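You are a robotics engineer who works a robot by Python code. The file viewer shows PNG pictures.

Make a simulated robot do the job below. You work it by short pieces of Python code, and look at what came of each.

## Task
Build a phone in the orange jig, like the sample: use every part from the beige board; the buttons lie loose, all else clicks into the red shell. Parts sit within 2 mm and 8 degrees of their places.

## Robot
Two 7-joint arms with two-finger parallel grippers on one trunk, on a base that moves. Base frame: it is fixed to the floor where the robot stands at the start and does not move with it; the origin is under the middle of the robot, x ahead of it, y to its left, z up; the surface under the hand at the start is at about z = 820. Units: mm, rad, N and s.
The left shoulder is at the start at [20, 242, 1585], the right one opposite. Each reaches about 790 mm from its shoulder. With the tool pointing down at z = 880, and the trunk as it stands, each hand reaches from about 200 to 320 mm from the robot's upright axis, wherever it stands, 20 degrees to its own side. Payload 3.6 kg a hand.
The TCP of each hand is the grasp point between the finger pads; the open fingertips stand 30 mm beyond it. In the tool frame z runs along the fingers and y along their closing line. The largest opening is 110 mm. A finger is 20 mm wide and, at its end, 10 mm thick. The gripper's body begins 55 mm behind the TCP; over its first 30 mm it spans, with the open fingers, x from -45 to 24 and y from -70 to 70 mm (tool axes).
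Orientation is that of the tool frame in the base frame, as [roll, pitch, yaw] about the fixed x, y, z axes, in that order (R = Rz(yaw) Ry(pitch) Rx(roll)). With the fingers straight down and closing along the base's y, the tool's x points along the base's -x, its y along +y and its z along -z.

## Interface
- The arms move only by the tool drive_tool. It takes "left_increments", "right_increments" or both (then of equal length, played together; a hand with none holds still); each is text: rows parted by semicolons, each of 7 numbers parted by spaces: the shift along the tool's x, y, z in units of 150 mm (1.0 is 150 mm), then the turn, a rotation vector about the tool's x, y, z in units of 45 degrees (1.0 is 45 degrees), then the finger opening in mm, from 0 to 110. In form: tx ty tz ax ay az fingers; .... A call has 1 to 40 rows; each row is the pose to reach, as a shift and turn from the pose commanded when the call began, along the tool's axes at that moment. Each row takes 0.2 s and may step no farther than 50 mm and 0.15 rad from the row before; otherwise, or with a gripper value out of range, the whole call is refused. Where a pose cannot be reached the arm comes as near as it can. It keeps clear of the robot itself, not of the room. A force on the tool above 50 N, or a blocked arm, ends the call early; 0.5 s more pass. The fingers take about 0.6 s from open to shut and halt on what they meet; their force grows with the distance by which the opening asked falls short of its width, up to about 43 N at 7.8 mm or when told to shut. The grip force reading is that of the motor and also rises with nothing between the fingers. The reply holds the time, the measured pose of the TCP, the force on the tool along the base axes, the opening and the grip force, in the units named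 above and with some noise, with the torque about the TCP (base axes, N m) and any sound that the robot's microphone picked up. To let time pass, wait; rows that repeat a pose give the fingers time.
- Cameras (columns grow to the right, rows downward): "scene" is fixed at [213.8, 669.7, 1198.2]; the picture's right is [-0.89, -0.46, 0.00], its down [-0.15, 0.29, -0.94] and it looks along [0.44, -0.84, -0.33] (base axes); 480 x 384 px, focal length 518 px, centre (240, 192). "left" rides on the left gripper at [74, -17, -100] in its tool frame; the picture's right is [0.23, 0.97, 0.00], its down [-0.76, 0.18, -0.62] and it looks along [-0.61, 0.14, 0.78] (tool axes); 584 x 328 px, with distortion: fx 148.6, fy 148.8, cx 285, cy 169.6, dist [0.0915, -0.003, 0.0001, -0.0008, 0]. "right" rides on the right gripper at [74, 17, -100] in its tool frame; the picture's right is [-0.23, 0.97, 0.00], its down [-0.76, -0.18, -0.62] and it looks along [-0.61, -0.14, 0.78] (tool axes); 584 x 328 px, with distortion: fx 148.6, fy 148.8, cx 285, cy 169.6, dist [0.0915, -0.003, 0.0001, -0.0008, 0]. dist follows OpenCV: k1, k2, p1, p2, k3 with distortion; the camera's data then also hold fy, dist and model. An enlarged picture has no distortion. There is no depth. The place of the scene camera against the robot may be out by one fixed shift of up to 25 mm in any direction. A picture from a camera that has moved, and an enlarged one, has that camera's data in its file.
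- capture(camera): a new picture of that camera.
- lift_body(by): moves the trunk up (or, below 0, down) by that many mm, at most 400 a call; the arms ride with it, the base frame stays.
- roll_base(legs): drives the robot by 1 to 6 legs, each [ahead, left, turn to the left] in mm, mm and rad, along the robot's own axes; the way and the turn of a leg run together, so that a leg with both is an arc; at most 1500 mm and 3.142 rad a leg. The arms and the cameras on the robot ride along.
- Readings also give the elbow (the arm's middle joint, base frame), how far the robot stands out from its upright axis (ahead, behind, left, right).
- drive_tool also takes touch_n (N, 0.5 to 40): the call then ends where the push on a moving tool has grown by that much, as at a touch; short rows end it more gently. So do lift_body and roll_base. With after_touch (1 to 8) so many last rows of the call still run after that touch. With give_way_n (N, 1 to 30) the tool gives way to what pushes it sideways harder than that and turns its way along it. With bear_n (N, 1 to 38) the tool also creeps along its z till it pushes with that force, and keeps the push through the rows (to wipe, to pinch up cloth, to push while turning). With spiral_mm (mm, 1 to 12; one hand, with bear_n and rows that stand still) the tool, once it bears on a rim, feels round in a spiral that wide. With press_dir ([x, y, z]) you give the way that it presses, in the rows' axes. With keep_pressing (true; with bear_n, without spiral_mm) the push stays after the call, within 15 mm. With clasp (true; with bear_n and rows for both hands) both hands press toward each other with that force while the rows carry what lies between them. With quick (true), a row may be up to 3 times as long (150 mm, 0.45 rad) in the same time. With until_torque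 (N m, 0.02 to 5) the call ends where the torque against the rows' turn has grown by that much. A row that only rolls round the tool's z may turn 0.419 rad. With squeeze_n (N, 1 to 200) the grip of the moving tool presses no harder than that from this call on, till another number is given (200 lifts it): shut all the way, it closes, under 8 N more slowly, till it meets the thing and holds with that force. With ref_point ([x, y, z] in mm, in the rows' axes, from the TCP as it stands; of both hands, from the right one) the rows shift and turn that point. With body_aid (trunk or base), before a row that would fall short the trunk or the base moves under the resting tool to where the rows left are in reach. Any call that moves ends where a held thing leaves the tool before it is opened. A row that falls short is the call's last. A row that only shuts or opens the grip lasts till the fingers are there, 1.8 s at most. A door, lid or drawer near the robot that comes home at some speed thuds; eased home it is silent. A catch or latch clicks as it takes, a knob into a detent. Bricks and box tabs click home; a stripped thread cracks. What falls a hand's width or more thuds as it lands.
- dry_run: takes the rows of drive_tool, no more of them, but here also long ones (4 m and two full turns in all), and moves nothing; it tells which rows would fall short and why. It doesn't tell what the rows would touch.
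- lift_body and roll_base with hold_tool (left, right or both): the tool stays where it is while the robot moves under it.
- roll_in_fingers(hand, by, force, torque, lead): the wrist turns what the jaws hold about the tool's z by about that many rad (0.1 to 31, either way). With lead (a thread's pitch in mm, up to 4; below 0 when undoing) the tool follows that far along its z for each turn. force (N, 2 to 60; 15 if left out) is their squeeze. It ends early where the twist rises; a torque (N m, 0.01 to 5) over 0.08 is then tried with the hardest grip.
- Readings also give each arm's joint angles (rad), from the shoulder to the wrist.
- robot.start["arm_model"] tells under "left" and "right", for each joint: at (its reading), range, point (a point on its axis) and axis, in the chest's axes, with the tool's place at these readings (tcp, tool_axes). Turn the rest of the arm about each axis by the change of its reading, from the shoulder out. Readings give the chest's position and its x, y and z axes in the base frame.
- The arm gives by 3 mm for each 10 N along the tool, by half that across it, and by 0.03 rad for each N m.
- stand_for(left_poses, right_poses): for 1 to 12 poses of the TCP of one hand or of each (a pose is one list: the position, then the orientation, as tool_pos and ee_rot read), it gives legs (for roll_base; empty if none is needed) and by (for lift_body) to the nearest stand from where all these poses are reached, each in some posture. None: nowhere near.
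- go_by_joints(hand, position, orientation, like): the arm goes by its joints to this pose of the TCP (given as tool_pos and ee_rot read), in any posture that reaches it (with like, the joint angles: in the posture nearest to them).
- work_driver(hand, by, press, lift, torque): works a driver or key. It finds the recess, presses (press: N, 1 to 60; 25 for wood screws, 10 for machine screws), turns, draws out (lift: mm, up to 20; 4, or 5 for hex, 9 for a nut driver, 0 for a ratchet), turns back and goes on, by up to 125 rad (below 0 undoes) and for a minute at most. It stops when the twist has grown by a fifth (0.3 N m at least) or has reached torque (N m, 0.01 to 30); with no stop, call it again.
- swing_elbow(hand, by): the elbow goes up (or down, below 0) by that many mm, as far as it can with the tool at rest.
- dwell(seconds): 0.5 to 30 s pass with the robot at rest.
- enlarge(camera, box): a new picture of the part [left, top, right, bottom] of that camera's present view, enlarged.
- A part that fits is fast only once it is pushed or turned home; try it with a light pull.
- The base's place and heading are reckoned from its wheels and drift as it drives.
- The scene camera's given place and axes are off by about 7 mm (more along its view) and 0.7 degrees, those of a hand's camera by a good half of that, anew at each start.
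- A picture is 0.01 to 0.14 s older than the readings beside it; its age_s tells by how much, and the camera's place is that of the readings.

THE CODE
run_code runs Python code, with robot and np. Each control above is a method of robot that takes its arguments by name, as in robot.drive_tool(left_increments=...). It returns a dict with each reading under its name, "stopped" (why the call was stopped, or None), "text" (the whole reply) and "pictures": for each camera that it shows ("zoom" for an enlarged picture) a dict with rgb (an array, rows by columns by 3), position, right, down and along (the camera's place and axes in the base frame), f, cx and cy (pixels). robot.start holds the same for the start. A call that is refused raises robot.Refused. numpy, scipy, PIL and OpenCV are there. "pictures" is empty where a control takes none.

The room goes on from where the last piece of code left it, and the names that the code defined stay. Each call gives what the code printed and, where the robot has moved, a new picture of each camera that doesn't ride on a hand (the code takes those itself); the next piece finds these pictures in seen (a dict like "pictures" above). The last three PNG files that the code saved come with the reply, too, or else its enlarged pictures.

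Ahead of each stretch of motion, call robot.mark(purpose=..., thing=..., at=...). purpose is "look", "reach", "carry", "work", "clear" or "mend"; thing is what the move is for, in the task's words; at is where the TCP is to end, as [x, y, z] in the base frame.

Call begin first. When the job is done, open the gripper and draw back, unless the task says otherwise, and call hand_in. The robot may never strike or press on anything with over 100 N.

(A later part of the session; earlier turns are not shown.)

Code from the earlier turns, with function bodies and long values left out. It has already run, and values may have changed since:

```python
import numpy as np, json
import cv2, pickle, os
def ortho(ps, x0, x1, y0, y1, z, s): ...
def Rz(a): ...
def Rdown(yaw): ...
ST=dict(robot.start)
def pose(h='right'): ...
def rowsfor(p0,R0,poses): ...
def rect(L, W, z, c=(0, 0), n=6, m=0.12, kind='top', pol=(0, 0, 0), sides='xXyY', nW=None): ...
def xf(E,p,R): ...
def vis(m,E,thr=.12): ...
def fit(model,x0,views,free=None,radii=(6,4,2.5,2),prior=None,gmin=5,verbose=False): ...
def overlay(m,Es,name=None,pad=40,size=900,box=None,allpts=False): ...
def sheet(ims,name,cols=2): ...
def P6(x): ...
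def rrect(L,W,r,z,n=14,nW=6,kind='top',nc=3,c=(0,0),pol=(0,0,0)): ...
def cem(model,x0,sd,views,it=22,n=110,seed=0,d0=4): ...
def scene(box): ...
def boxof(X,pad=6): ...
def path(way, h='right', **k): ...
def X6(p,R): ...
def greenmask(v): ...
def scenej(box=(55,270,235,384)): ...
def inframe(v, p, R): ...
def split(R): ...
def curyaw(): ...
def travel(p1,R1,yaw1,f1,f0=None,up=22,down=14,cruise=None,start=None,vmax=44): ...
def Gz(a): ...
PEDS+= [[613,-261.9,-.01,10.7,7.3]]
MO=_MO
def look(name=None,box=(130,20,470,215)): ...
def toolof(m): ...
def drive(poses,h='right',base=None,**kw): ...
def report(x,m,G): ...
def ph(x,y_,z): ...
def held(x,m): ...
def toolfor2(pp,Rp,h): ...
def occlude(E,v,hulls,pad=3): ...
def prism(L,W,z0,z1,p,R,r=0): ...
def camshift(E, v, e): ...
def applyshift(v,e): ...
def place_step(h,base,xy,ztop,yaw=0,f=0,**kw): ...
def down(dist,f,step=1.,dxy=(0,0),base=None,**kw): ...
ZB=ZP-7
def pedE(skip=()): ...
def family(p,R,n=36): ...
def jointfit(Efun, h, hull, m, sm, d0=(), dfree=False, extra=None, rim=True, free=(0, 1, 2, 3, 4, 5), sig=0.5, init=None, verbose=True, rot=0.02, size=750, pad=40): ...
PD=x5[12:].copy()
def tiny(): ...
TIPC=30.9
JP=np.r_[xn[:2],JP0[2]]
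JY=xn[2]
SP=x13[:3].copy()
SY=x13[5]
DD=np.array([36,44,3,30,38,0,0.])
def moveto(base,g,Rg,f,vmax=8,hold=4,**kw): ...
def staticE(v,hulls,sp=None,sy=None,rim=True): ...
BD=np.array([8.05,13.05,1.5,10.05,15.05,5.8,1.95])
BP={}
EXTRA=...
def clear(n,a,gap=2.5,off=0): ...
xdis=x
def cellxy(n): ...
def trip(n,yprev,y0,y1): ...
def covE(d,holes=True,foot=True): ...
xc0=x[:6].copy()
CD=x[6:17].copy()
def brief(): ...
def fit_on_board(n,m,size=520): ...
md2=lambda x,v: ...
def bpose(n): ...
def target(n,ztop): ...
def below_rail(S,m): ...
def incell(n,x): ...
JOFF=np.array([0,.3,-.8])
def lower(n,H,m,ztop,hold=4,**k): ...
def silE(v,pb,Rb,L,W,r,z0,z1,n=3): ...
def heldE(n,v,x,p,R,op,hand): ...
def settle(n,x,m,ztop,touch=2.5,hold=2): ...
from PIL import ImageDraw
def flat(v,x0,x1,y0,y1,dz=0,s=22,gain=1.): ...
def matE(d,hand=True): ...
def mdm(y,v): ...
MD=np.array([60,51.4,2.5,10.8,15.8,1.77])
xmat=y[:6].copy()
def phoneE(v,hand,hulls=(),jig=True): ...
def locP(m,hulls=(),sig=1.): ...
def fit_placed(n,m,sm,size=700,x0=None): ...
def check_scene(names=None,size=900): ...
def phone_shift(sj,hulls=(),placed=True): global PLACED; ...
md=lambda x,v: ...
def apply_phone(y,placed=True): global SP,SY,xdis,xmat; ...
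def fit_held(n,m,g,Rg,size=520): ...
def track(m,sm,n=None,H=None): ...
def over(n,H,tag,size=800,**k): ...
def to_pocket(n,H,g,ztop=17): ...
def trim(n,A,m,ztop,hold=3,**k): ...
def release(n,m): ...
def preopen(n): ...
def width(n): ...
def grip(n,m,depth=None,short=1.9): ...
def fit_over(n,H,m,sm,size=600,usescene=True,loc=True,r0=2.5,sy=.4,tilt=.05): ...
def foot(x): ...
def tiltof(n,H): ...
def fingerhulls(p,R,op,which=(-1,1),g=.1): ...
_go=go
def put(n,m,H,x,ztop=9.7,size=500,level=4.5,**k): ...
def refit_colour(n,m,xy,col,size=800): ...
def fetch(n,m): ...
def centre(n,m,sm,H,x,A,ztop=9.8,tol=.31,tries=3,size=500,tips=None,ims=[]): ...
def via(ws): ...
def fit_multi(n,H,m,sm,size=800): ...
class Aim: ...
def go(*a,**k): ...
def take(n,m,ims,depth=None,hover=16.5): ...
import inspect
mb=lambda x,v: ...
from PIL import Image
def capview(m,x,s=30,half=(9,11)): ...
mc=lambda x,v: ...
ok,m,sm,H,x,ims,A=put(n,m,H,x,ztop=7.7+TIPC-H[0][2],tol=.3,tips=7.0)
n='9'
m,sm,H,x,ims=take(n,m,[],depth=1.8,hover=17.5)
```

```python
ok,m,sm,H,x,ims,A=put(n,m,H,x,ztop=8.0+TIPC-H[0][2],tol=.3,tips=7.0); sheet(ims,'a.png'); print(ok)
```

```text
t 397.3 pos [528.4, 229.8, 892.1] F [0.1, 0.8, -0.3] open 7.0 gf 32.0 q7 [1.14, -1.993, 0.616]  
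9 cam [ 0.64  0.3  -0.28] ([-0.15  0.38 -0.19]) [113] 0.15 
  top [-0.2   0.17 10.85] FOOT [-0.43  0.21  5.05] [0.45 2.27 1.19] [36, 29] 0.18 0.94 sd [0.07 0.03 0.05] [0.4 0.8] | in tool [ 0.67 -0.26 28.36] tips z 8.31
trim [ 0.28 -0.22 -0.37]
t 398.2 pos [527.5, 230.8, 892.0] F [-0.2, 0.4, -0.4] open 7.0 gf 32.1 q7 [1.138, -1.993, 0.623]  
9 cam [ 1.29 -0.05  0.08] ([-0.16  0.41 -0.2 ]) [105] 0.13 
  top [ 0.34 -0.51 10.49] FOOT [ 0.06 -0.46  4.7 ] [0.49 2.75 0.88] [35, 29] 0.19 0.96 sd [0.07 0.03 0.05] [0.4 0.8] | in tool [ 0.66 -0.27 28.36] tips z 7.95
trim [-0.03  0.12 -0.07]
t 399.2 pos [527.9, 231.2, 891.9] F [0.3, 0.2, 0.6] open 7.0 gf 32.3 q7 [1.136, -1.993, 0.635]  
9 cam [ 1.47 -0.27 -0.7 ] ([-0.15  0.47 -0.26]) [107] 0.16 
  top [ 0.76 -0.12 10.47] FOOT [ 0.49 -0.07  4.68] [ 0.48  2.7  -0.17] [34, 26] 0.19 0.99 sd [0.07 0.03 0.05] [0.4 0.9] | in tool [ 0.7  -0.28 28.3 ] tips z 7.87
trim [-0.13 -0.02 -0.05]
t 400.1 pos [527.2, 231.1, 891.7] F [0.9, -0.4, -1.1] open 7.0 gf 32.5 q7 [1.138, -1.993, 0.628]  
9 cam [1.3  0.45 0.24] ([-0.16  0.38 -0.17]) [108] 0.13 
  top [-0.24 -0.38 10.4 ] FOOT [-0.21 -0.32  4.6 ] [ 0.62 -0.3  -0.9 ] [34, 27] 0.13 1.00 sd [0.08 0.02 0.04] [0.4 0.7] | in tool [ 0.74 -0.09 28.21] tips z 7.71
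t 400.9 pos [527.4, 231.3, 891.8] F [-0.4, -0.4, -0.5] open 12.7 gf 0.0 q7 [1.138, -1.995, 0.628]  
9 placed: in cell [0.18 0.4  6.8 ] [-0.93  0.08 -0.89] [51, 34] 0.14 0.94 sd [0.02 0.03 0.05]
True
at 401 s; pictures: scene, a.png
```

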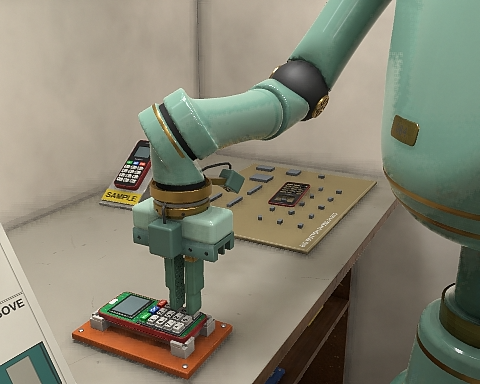

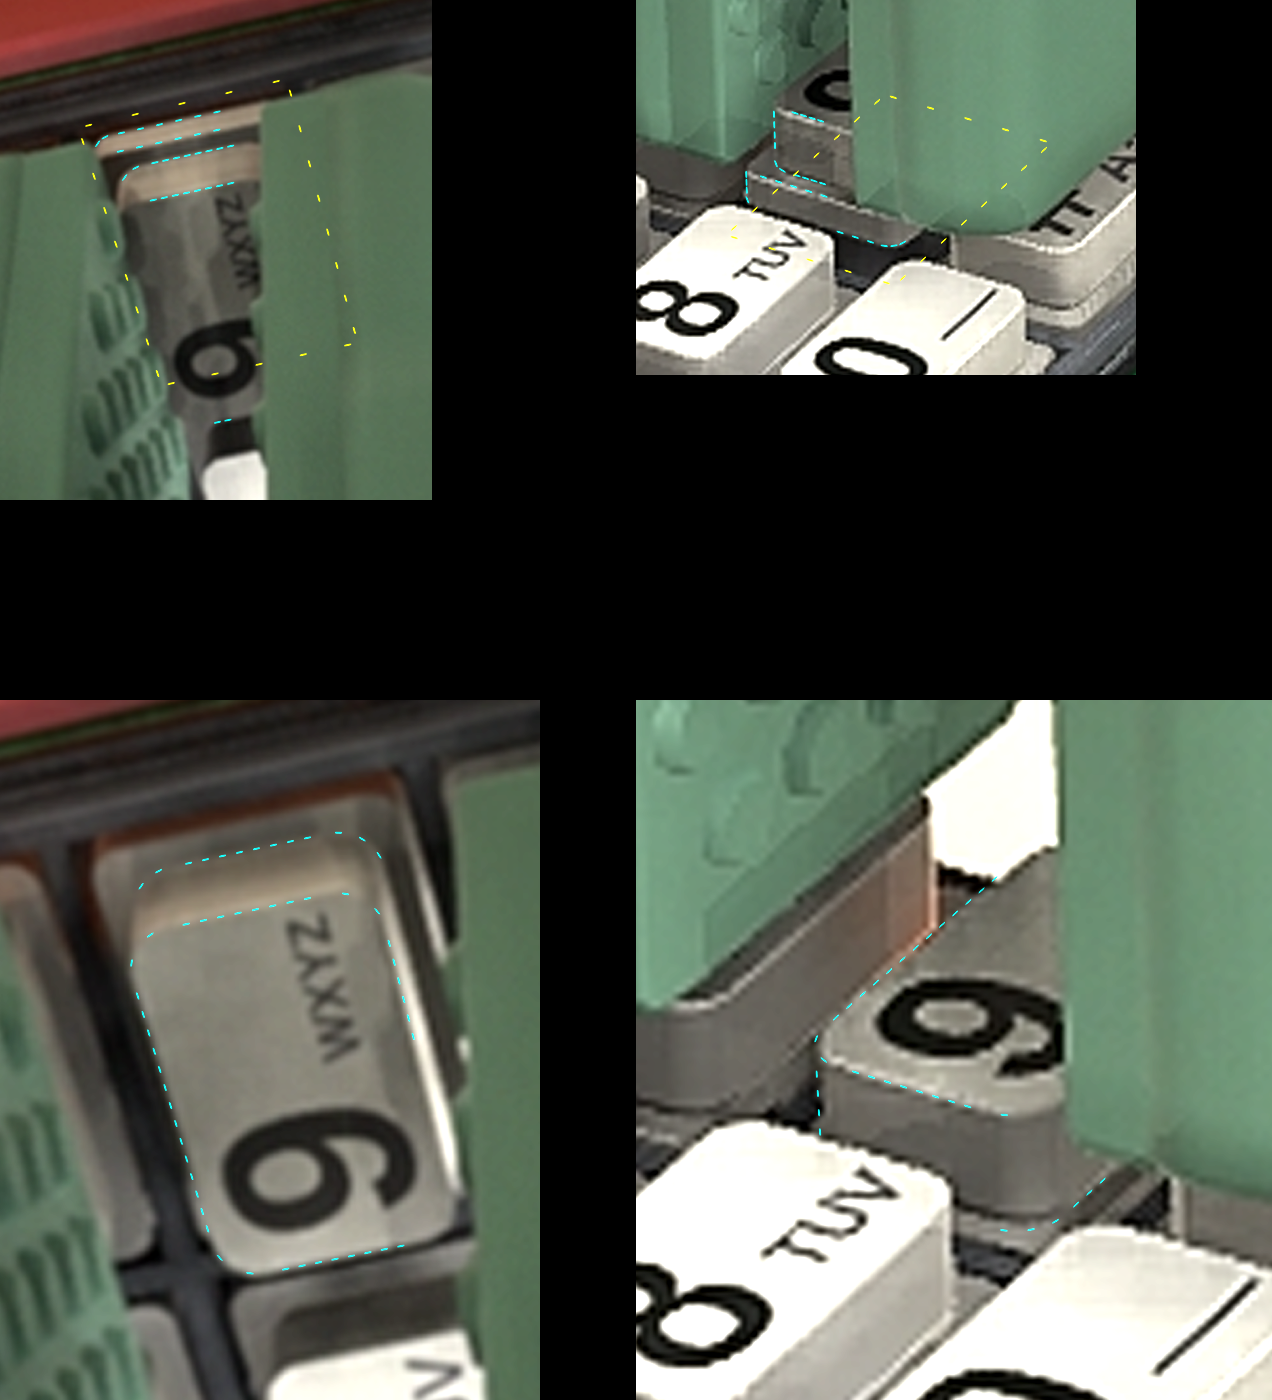

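```python
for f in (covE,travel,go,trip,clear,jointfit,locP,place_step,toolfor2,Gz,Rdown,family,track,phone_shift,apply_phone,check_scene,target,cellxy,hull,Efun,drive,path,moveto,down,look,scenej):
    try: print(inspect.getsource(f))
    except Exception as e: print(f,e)
print('PEDS',PEDS); print('EXTRA',EXTRA); print('CD',CD,'SP',SP,'SY',SY,'xmat',xmat,'xdis',xdis,'MO',MO,'MD',MD,'DD',DD,'PD',PD,'JP',JP,'JY',JY)
tiny()
```

```text
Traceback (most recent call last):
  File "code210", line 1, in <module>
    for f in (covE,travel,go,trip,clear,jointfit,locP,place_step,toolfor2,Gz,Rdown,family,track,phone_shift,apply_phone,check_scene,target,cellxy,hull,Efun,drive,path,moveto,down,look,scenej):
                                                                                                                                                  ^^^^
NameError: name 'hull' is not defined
at 401 s; pictures: none, as the robot has not moved
```

```python
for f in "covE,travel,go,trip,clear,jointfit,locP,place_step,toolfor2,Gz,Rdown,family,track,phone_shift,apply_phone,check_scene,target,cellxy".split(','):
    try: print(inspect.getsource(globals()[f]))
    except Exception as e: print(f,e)
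print('PEDS',PEDS); print('EXTRA',EXTRA); print('CD',CD,'SP',SP,'SY',SY,'xmat',xmat,'xdis',xdis,'MO',MO,'MD',MD,'DD',DD,'PD',PD,'JP',JP,'JY',JY)
tiny()
```

```text
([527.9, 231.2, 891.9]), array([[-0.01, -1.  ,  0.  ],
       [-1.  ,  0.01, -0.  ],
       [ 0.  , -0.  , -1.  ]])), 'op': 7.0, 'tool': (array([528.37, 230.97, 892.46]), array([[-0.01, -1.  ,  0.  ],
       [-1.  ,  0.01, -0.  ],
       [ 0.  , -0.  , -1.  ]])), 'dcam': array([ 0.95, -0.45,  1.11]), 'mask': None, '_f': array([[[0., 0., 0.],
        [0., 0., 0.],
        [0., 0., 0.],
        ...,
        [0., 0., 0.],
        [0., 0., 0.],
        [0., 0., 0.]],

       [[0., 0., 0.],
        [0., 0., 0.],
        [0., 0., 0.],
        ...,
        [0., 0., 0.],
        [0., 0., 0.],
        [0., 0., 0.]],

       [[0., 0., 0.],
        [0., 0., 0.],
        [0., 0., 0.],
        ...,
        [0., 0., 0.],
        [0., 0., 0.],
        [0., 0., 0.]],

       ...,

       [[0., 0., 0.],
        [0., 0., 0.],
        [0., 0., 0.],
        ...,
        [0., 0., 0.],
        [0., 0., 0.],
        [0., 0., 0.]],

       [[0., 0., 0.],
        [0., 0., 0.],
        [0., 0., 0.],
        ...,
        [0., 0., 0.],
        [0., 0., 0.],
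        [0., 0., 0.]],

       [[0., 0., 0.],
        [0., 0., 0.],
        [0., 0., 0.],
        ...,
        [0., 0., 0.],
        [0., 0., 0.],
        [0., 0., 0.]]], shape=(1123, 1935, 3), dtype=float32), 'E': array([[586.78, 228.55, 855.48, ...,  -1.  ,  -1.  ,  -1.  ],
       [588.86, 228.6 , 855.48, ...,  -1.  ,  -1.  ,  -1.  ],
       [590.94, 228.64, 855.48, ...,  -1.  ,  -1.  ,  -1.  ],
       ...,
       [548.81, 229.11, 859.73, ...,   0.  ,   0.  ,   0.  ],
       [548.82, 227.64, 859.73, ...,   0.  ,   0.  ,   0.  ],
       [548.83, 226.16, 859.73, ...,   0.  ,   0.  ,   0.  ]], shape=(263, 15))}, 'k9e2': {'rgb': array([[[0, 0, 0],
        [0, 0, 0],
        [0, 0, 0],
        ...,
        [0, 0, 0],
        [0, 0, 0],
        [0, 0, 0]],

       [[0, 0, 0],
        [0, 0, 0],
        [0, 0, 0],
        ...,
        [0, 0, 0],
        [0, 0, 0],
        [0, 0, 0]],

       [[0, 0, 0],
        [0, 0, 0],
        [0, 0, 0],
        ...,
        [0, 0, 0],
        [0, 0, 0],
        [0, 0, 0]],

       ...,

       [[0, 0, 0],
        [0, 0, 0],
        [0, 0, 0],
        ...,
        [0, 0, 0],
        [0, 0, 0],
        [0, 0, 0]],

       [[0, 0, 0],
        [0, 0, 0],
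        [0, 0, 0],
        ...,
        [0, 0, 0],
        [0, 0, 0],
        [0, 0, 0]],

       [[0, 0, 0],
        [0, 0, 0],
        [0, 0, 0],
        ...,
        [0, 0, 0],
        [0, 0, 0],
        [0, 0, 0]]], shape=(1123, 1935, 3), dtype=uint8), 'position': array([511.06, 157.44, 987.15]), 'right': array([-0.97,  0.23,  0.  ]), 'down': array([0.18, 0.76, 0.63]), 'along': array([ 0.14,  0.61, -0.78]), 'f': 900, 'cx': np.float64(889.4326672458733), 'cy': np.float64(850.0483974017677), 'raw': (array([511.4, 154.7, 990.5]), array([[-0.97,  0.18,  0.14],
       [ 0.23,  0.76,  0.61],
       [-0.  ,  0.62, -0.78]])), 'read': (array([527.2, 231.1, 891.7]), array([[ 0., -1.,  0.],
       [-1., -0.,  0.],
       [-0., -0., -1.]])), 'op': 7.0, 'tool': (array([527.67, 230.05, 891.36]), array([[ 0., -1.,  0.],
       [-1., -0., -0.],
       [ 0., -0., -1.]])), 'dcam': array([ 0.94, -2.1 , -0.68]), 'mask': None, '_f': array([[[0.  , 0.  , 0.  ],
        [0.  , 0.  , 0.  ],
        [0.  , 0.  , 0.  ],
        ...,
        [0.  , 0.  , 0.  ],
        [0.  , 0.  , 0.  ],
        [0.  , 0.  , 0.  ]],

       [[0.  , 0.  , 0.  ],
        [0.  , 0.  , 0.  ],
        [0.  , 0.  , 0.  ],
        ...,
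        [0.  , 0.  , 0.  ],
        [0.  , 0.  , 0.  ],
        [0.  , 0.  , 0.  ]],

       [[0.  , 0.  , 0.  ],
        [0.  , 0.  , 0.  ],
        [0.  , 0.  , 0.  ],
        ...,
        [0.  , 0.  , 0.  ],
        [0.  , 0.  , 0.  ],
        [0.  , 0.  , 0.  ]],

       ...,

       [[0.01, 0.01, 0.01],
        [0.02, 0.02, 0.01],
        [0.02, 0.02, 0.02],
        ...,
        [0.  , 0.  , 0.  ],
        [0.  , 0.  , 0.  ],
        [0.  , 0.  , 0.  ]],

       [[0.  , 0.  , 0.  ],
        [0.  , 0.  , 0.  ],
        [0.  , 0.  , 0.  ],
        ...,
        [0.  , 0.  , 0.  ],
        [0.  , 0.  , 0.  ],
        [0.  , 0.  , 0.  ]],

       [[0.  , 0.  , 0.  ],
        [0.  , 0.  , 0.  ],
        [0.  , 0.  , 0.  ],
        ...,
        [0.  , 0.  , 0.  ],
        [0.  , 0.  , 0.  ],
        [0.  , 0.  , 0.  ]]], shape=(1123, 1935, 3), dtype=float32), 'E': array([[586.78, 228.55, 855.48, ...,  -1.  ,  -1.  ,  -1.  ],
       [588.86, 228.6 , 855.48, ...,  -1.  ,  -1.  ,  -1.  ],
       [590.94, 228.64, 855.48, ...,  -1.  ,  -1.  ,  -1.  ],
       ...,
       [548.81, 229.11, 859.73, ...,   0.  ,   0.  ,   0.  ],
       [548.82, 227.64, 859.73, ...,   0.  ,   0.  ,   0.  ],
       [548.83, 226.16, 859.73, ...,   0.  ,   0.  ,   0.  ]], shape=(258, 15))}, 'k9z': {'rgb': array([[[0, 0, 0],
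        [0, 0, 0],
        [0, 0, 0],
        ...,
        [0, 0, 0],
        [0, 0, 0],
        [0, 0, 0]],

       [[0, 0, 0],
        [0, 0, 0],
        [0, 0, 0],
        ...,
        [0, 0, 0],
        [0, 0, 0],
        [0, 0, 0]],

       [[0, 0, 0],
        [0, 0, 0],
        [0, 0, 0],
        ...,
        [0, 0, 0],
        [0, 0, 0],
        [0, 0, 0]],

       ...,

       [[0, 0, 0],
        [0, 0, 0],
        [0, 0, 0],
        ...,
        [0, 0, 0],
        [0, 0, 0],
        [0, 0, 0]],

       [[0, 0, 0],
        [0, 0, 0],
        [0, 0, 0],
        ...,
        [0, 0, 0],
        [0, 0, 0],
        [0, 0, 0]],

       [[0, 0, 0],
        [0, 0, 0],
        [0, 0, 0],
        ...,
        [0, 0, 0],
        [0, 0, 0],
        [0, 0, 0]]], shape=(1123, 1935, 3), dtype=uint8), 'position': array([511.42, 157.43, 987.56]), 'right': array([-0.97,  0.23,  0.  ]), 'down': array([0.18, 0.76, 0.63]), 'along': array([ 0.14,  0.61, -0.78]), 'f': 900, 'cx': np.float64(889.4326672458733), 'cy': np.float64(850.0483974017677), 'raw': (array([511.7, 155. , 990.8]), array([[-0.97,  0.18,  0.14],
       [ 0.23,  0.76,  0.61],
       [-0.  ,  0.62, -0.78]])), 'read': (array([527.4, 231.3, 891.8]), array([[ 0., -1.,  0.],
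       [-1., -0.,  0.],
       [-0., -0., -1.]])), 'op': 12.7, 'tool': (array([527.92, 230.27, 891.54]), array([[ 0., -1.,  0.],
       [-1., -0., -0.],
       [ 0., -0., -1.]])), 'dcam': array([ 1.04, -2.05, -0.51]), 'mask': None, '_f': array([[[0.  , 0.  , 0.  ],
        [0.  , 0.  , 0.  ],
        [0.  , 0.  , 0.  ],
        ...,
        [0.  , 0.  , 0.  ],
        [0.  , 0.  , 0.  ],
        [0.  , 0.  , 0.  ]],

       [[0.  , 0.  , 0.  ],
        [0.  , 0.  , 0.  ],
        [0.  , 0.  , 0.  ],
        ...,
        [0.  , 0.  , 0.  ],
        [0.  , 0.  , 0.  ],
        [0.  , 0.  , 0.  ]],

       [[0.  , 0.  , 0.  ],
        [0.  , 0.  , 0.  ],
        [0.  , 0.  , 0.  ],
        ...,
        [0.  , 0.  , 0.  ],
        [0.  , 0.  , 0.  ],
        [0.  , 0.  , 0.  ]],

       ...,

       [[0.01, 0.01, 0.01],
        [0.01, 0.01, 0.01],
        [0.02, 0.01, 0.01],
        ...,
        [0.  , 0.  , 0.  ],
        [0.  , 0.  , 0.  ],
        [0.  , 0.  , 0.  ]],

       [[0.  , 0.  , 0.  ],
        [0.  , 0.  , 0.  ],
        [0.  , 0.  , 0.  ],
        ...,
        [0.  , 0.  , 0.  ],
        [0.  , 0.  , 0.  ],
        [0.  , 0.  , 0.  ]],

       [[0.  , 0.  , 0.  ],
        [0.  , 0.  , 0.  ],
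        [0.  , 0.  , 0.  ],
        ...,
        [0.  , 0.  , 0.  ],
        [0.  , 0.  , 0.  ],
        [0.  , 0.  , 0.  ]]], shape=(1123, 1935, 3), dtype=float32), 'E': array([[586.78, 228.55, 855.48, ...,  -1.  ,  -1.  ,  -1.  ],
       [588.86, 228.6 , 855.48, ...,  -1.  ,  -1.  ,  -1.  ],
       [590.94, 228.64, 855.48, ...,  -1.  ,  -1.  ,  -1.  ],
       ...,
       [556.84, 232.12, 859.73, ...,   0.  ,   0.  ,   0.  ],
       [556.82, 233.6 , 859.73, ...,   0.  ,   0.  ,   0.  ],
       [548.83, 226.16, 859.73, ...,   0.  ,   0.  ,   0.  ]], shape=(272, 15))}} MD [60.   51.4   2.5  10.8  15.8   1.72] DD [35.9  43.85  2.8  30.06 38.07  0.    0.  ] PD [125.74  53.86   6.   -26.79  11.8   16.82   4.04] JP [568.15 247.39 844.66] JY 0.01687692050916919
at 401 s; pictures: a.png
```

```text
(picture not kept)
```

```python
tiny()
```

```text
at 401 s; pictures: a.png
```

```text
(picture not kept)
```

```python
print('PEDS',np.round(PEDS,1) if not isinstance(PEDS,dict) else {k:np.round(v,1) for k,v in PEDS.items()}); print('EXTRA',str(EXTRA)[:800]); print('CD',CD,'SP',SP,'SY',SY,'xmat',xmat,'xdis',xdis)
tiny()
```

```text
PEDS [[ 751.6 -116.     1.6   59.7    7.5]
 [ 699.6 -115.2    1.6   59.7    7.5]
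 [ 699.2 -205.3    1.6   55.8    7.5]
 [ 697.4 -295.3    1.6   59.7    7.5]
 [ 612.5 -204.3    1.6   10.7    7.3]
 [ 571.1 -148.6    1.6   10.7    7.3]
 [ 569.7 -258.8    1.6   10.7    7.3]
 [ 529.1 -148.1    1.6   10.7    7.3]
 [ 528.4 -203.2    1.6   10.7    7.3]
 [ 527.7 -258.2   -0.    10.7    7.3]
 [ 722.2 -380.8   -0.    46.2   38.2]
 [ 570.4 -203.7    1.2   10.7    7.3]
 [ 569.  -313.7    2.    10.7    7.3]
 [ 568.2 -368.7    1.6   10.7    7.3]
 [ 526.3 -368.2   -0.    10.7    7.3]
 [ 611.8 -259.2   -0.    10.7    7.3]]
EXTRA [[750, -205.3, 1.56, 56, 7.5], [749.5, -295.5, 1.56, 60, 7.5], [671.7, -457.3, -0.01, 28.5, 32.5], [750, -459, -0.01, 42, 23], [610.6, -369, 1.56, 10.7, 7.3], [599.3, -459, -0.01, 12.5, 10.5], [613, -149, 2.0, 10.7, 7.3], [526.7, -313, 1.2, 10.7, 7.3]]
CD [  8.97  14.    32.2   30.98  38.99 130.    58.     8.     7.   126.42  54.87] SP [567.41 247.23 852.88] SY 0.015465389193789463 xmat [540.81 246.95 855.77   0.     0.     0.02] xdis [599.87 247.89 855.48   0.     0.     0.02]
at 401 s; pictures: a.png
```

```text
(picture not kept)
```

```python
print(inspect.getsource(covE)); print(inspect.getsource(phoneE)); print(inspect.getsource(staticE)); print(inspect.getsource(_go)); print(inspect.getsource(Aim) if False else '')
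pc,Rc=P6(xc0); X=prism(150,100,-10,0,pc,Rc)
sc=scene(boxof(X)); print(boxof(X))
a=overlay(sc,xf(covE(CD,foot=False),pc,Rc),size=900,pad=60)
z=robot.enlarge(camera='scene',box=[95,135,185,207])['pictures']['zoom']['rgb']
b=cv2.resize(z,(900,720),interpolation=cv2.INTER_CUBIC)
sheet([a,b],'a.png')
```

```text
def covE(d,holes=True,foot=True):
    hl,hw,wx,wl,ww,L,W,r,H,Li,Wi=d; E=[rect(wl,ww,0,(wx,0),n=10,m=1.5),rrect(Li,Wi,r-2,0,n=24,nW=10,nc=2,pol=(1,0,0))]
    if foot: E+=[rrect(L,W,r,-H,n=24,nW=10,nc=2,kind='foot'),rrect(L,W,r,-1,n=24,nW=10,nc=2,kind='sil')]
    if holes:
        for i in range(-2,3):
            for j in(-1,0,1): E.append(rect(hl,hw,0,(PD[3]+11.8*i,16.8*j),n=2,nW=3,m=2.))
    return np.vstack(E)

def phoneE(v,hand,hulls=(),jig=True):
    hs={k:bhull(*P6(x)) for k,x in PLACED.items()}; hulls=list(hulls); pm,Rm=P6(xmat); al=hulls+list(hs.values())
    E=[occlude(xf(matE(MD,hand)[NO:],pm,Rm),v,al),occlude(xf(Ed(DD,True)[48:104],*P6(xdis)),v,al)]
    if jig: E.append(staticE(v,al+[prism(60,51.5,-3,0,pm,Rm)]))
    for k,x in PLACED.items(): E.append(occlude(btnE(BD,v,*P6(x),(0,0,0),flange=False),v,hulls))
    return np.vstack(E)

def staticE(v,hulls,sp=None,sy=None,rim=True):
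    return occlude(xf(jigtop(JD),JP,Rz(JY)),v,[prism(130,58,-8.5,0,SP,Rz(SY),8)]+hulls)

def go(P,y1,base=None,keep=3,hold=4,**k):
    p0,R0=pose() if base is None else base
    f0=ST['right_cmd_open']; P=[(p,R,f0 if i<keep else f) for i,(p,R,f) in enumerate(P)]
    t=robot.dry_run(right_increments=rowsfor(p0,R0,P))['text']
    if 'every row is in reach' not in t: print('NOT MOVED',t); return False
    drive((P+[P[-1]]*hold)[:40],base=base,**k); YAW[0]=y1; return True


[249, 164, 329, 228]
at 401 s; pictures: a.png
```

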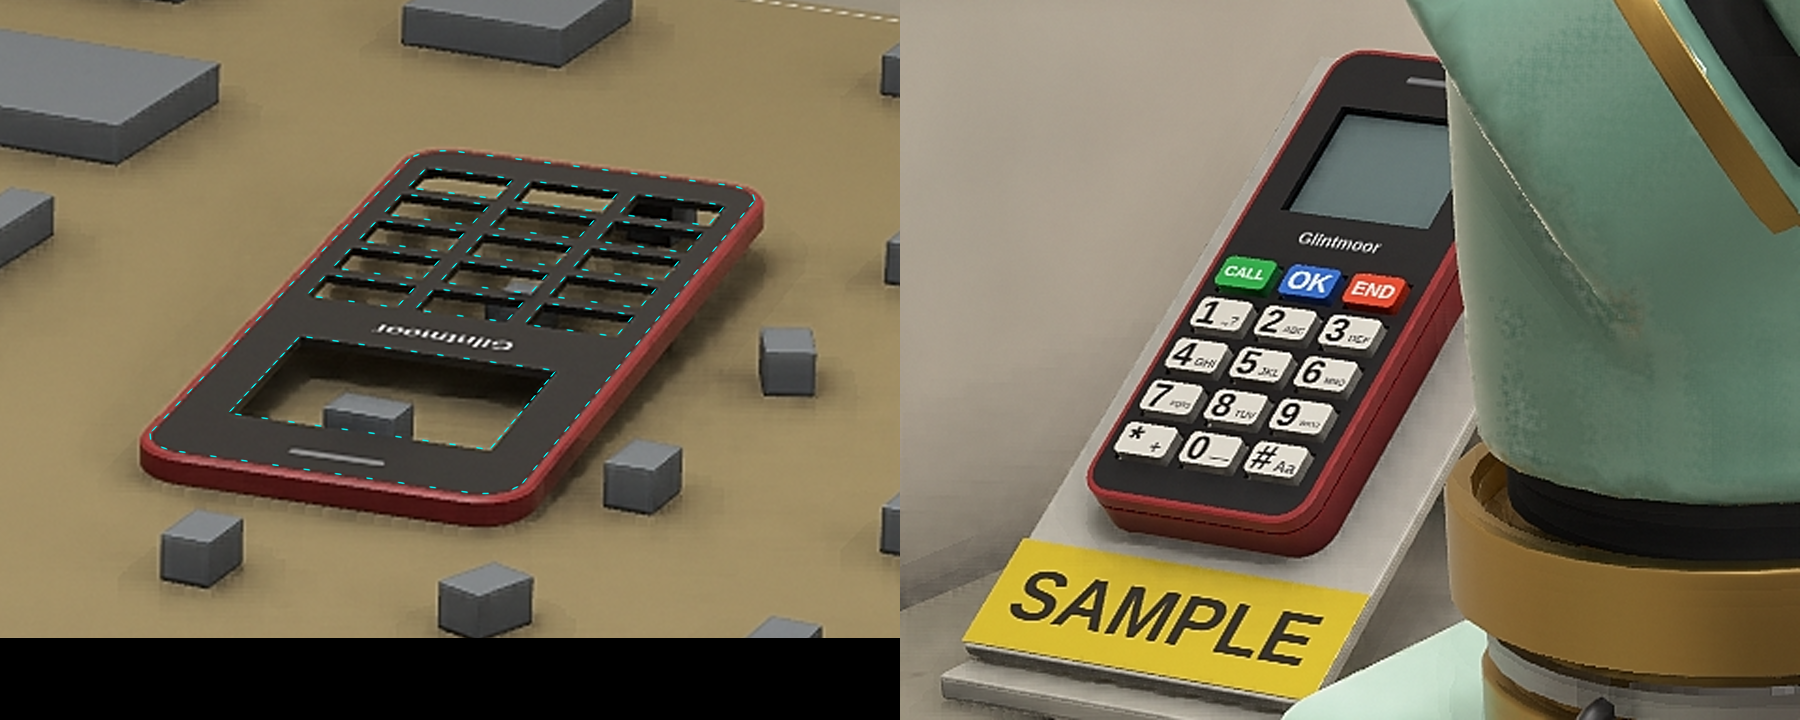

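```python
GX=13.; GC=Gz(np.pi)
pc,Rc=P6(xc0); Rg=Rc@GC; gtop=pc+Rc[:,0]*GX
g=gtop-Rg[:,2]*(TIPC-3.5); gh=g-Rg[:,2]*10
print('grip',g,'yaw',np.degrees(split(Rg)[1]),'cur',np.degrees(curyaw()))
base=(toolof(m)[0]-JOFF,pose()[1])
P,y1=travel(gh,Rg,np.radians(275),68,f0=ST['right_cmd_open'],start=base); print(len(P))
print(robot.dry_run(right_increments=rowsfor(*base,P))['text'])
# whole trip
Rt=Rz(SY)@GC; pt=ph(GX,0,15+TIPC-3.5); W=[]
p0,R0=pose()
for (pa,ya),(pb,yb) in zip([(p0,271),(g,275)],[(g,275),(pt,181)]):
    for s in np.linspace(0,1,13)[1:]: W.append((pa+(pb-pa)*s+[0,0,25*(0<s<1)],Rdown(np.radians(ya+(yb-ya)*s)),68))
print(robot.dry_run(right_increments=rowsfor(p0,R0,W))['text']); print(ST['right_joint angles'], ST.get('right_elbow'))
print([(np.round(j['range'],2)) for j in robot.start['arm_model']['right']['joints']] if 'joints' in robot.start['arm_model']['right'] else robot.start['arm_model']['right'].keys())
tiny()
```

```text
grip [ 613.08 -285.61  861.32] yaw -85.0515329243882 cur 270.10292194397385
16
every row is in reach
every row is in reach
[0.548, 0.12, -0.974, 1.422, 1.138, -1.995, 0.628] [507.4, -58.1, 1091.2]
dict_keys(['at', 'range', 'point', 'axis', 'slides', 'tcp', 'tool_axes'])
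at 401 s; pictures: scene, a.png
```

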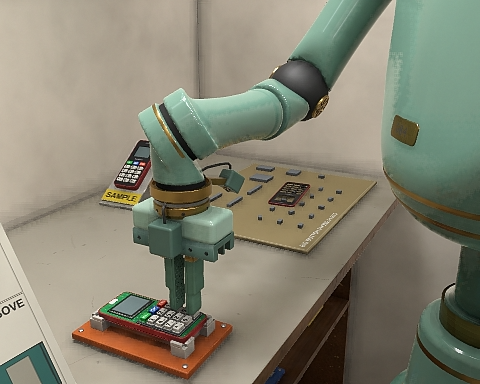

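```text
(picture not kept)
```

```python
robot.mark(purpose="reach",thing="front cover",at=g.round(1).tolist())
go(P,y1,base=base,hold=5,squeeze_n=200); brief()
m=look('cva',box=(60,0,520,215))
p,R=toolof(m); fh=fingerhulls(p,R,m['op'],g=-.6); m['mask']=greenmask(m)
E=occlude(np.vstack([occlude(pedE(),m,[prism(130,58,-5,0,pc,Rc,8)]),xf(covE(CD,foot=False),pc,Rc)]),m,fh); E=E[vis(m,E)[0]]; E=E[np.linalg.norm(E[:,:3]-m['position'],axis=1)<260]
md=lambda e,v: camshift(E,v,e)
e=cem(md,np.zeros(6),[.8,.8,.8,0,0,0],[m],it=10,n=60,d0=5)
e,i0=fit(md,e,[m],radii=(4,3,2,1.5),prior=lambda e:np.r_[e[:3]/1.5,e[3:]/.003]); applyshift(m,e); print('cam',e,i0['n'],i0['med'],i0['inl'],'landed',toolof(m)[0]-gh)
a=overlay(m,E,size=1100,pad=40); b=check_scene(size=800); sheet([a,b],'a.png') if a.shape[1]<=1000 else Image.fromarray(a).save('a.png'); Image.fromarray(b).save('b.png')
```

```text
t 405.2 pos [615.0, -285.4, 871.2] F [0.1, 0.4, -0.1] open 67.9 gf 0.1 q7 [1.101, -0.679, -0.199]  
cam [ 0.21  0.64 -0.77  0.   -0.    0.  ] [289] 0.16051203943220846 0.9728813559322034 landed [ 1.77  0.65 -1.73]
scene: 7 (-0.01 0.34 -0.3) 0.30; 4 (0.21 -0.04 -0.5) 0.31; 1 (0.27 0.36 -0.9) 0.20; CALL (0.32 -0.09 -0.4) 0.15; * (0.20 0.16 -0.1) 0.31; 5 (0.05 0.21 0.1) 0.15; 0 (-0.16 0.18 0.1) 0.13; OK (-0.08 0.25 0.6) 0.16; 8 (0.01 0.27 -0.4) 0.19; 2 (0.04 -0.17 0.2) 0.16; END (0.11 -0.07 0.2) 0.09; 6 (-0.11 -0.02 -0.1) 0.15; # (0.32 -0.07 0.6) 0.13; 3 (-0.14 0.26 -0.5) 0.15; 9 (0.08 0.35 -0.7) 0.13 | display moved [-0.02 -0.01] 0.0
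at 405 s; pictures: scene, a.png, b.png
```

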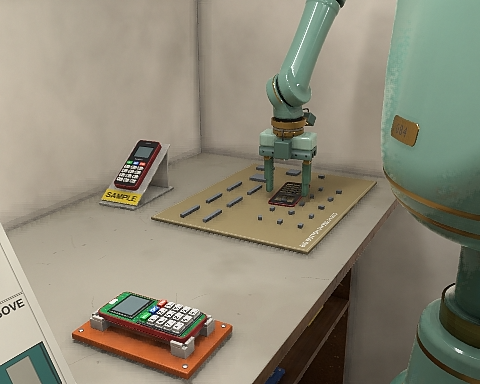

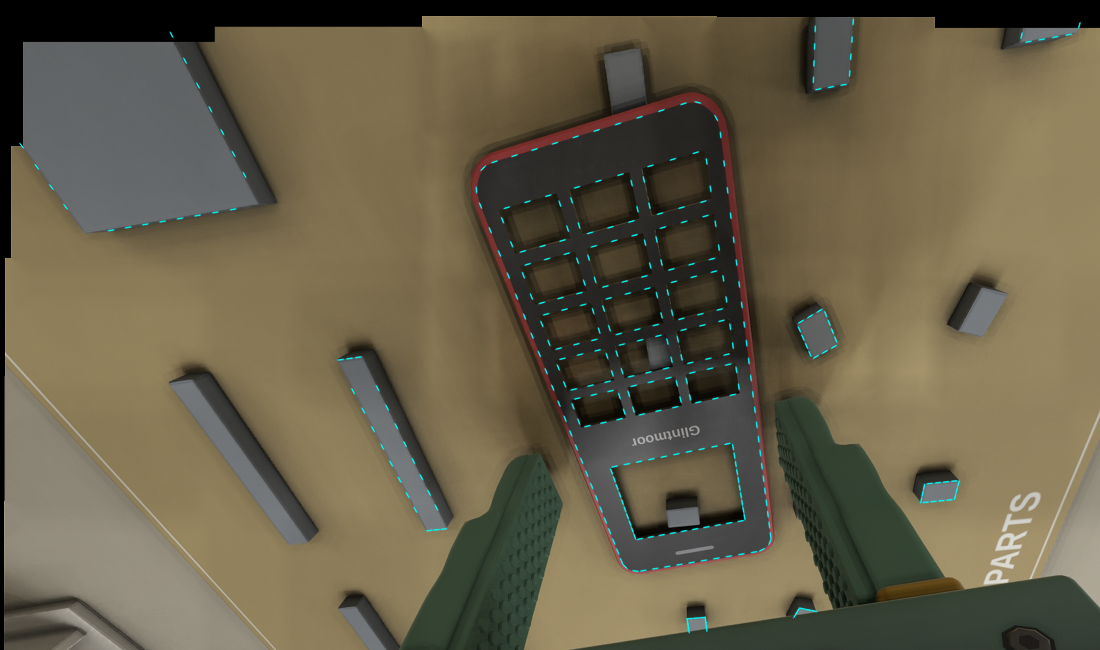

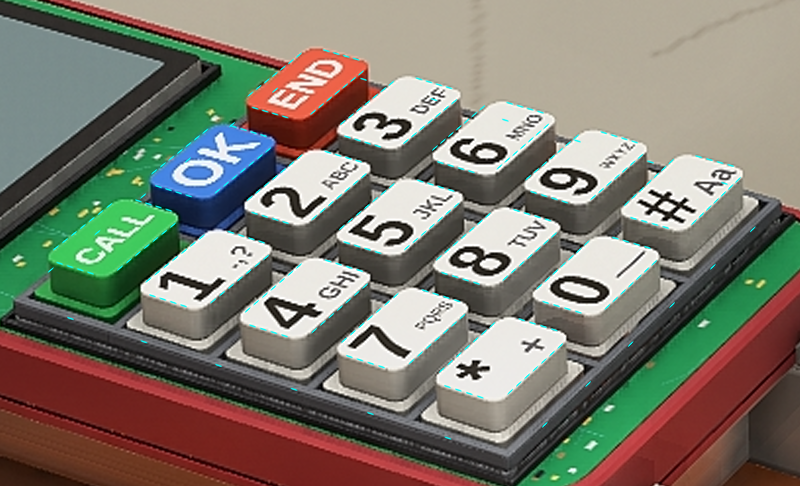

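```python
m['mask']=None; p,R=toolof(m); fh=fingerhulls(p,R,m['op'],g=-.6)
def covF(d):
    hl,hw,wx,wl,ww,hx,px,py,Li,Wi=d
    E=[rect(wl,ww,0,(wx,0),n=10,m=1.5),rrect(Li,Wi,6,0,n=24,nW=10,nc=2,pol=(1,0,0))]
    for i in range(-2,3):
        for j in(-1,0,1): E.append(rect(hl,hw,0,(hx+px*i,py*j),n=2,nW=3,m=2.))
    return np.vstack(E)
CF=np.array([8.97,14.,32.2,30.98,38.99,PD[3],11.8,16.8,126.42,54.87])
md=lambda x,v: occlude(xf(covF(x[6:]),*P6(x)),v,fh,pad=2)
xc,info=fit(md,np.r_[xc0[:6],CF],[m],free=range(6),radii=(3,2,1.5),gmin=2); print(xc[:3]-xc0[:3],np.degrees(xc[3:6]),info['n'],info['med'],info['inl'],info['sd'])
s=14; w=inframe(m,*P6(xc)); im=ortho(w,-68,20,-32,32,0,s); im=np.clip(im*2.2,0,255).astype(np.uint8)
I=Image.fromarray(im); d=ImageDraw.Draw(I)
for i in range(-2,3):
    for j in(-1,0,1):
        for a in(-1,1):
            X=PD[3]+11.8*i+a*4.5; Y=16.8*j; d.line([((32-Y)*s-8,(20-X)*s),((32-Y)*s+8,(20-X)*s)],fill=(255,255,0))
            X=PD[3]+11.8*i; Y=16.8*j+a*7; d.line([((32-Y)*s,(20-X)*s-8),((32-Y)*s,(20-X)*s+8)],fill=(255,255,0))
I.save('a.png')
```

```text
[0.   0.01 0.02] [ 0.09  3.12 94.93] [253] 0.1276426665996104 0.9683794466403162 [0.01 0.01 0.04 0.   0.   0.  ]
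at 405 s; pictures: a.png
```

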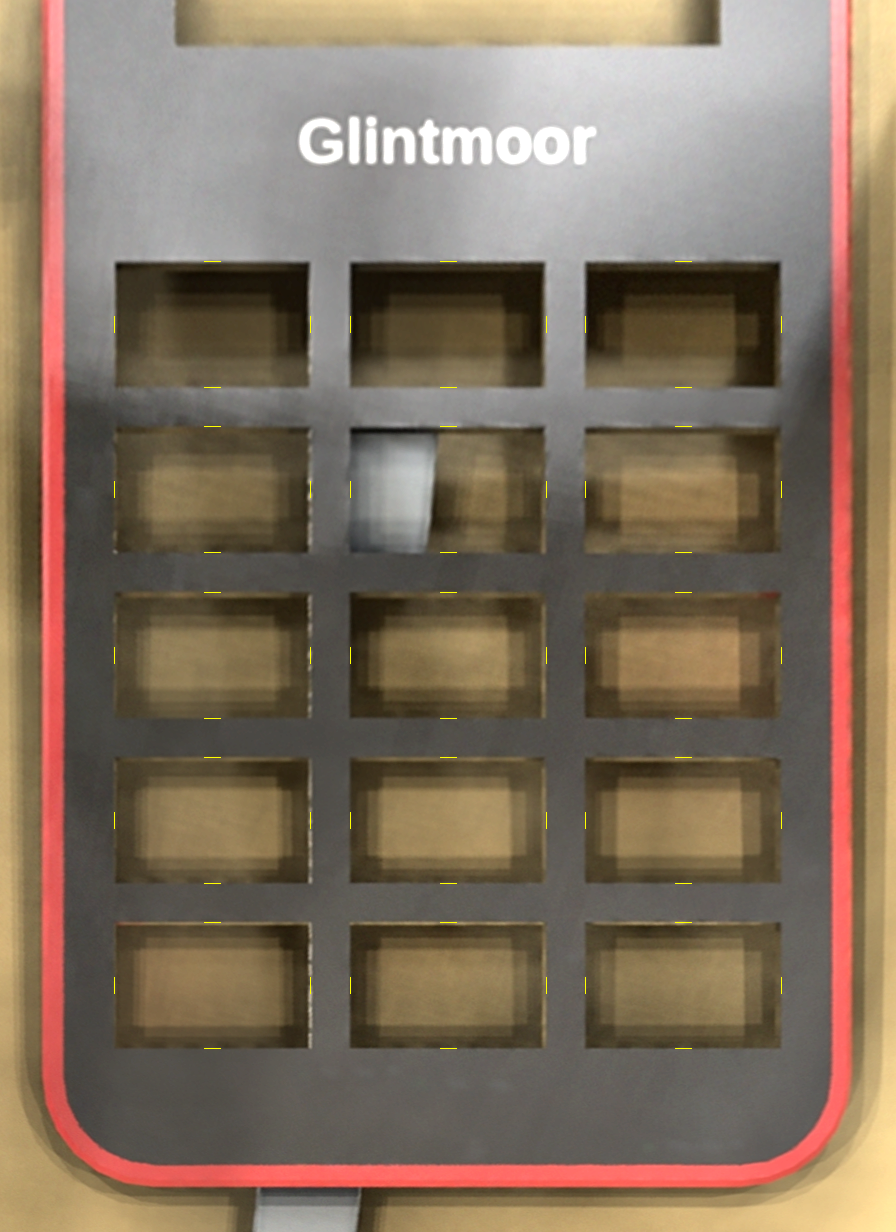

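```python
pc,Rc=P6(xc); Rg=Rc@GC; g=pc+Rc[:,0]*GX-Rg[:,2]*(TIPC-3.6); base=toolof(m)
robot.mark(purpose="reach",thing="front cover",at=g.round(1).tolist())
P=path([(g-Rg[:,2]*4,Rg,68),(g,Rg,68)],start=base,vmax=5,wmax=.04,ramp=1.5,round_mm=1); P=P+[P[-1]]*2+[(g,Rg,0)]*3
drive(P,base=base,squeeze_n=14); brief()
m=look('cvb',box=(60,0,520,215)); m['mask']=greenmask(m); p,R=toolof(m); fh=fingerhulls(p,R,m['op'],g=-.6)
E=occlude(occlude(pedE(),m,[prism(134,62,-5,2,pc,Rc,8)]),m,fh); E=E[vis(m,E)[0]]; E=E[np.linalg.norm(E[:,:3]-m['position'],axis=1)<260]
md=lambda e,v: camshift(E,v,e)
e=cem(md,np.zeros(6),[.8,.8,.8,0,0,0],[m],it=10,n=60,d0=5)
e,i0=fit(md,e,[m],radii=(4,3,2,1.5),prior=lambda e:np.r_[e[:3]/1.5,e[3:]/.003]); applyshift(m,e); print('cam',e,i0['n'],i0['med'],i0['inl'],'landed',toolof(m)[0]-g)
m['mask']=None; p,R=toolof(m); fh=fingerhulls(p,R,m['op'],g=-.6)
md=lambda x,v: occlude(xf(covF(CF),*P6(x)),v,fh,pad=2)
x=cem(md,xc[:6],[.6,.6,.8,.005,.005,.005],[m],it=12,n=70,d0=4); x,info=fit(md,x,[m],radii=(3,2,1.5),gmin=2)
print(x[:3]-xc[:3],np.degrees(x[3:6]-xc[3:6]),info['n'],info['med'],info['inl']); report(x,m,GC); H=held(x,m)
Image.fromarray(overlay(m,md(x,m),size=900,pad=120)).save('a.png')
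```

```text
t 408.1 pos [614.3, -287.5, 861.1] F [0.2, 0.7, 0.1] open 57.3 gf 12.6 q7 [1.119, -0.702, -0.234]  
cam [-0.51  1.19  0.02 -0.   -0.    0.  ] [75] 0.2520981487216249 0.9876543209876543 landed [ 0.08 -0.19 -0.32]
[ 0.25 -0.02  0.48] [-0.94  0.05  0.27] [245] 0.1293563851735865 0.9877551020408163
part in tool [12.88 -0.19 26.49] deg [ 1.1   0.02 -0.02]
at 408 s; pictures: scene, a.png
```

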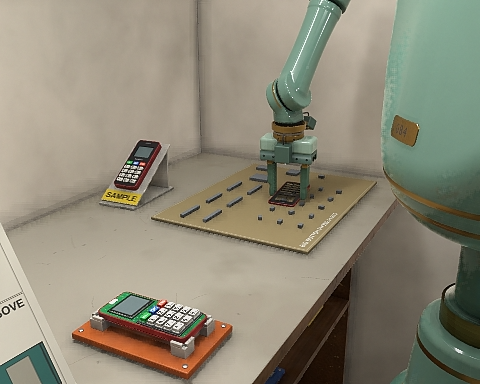

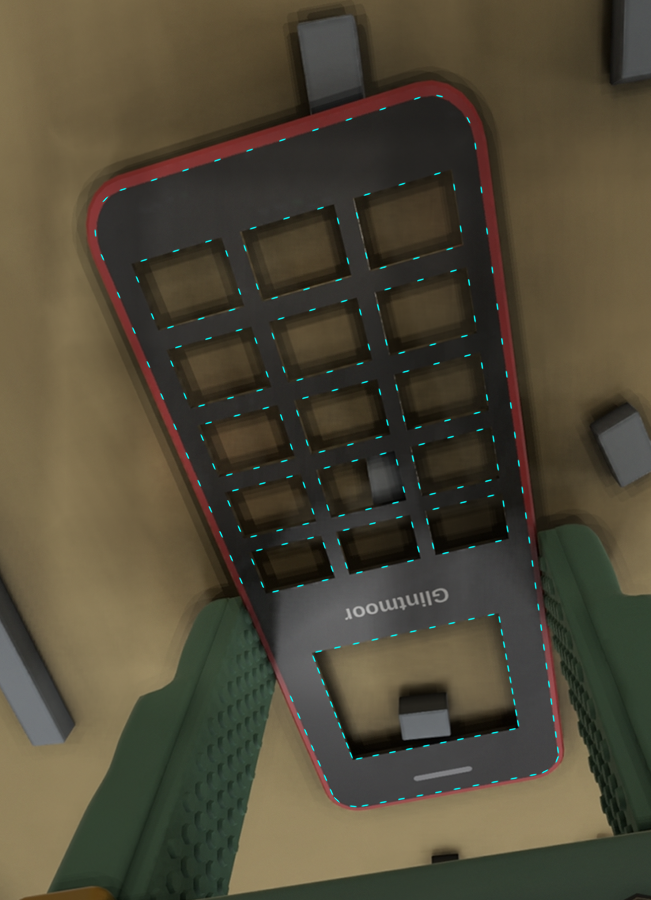

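```python
pt,Rt=toolfor2(ph(0,0,16),Rz(SY),H); base=(toolof(m)[0]+JOFF,pose()[1])
robot.mark(purpose="carry",thing="front cover",at=(pt-[0,0,10]).round(1).tolist())
P,yy=travel(pt,Rt,np.radians(181),0,start=base,up=26,down=16,vmax=40); print(len(P))
go(P,yy,base=base,hold=5); brief()
m=look('cvc',box=(60,0,520,215)); sm=scenej()
p,R=toolof(m); x0=X6(p+R@H[0],R@H[1])
sheet([overlay(m,xf(covF(CF),*P6(x0)),size=900,pad=120),overlay(sm,xf(covF(CF),*P6(x0)),size=950,pad=120)],'a.png')
```

```text
17
t 412.6 pos [581.8, 247.1, 895.0] F [-0.5, -0.6, -1.0] open 57.3 gf 11.8 q7 [1.054, -1.948, 1.965]
at 413 s; pictures: scene, a.png
```

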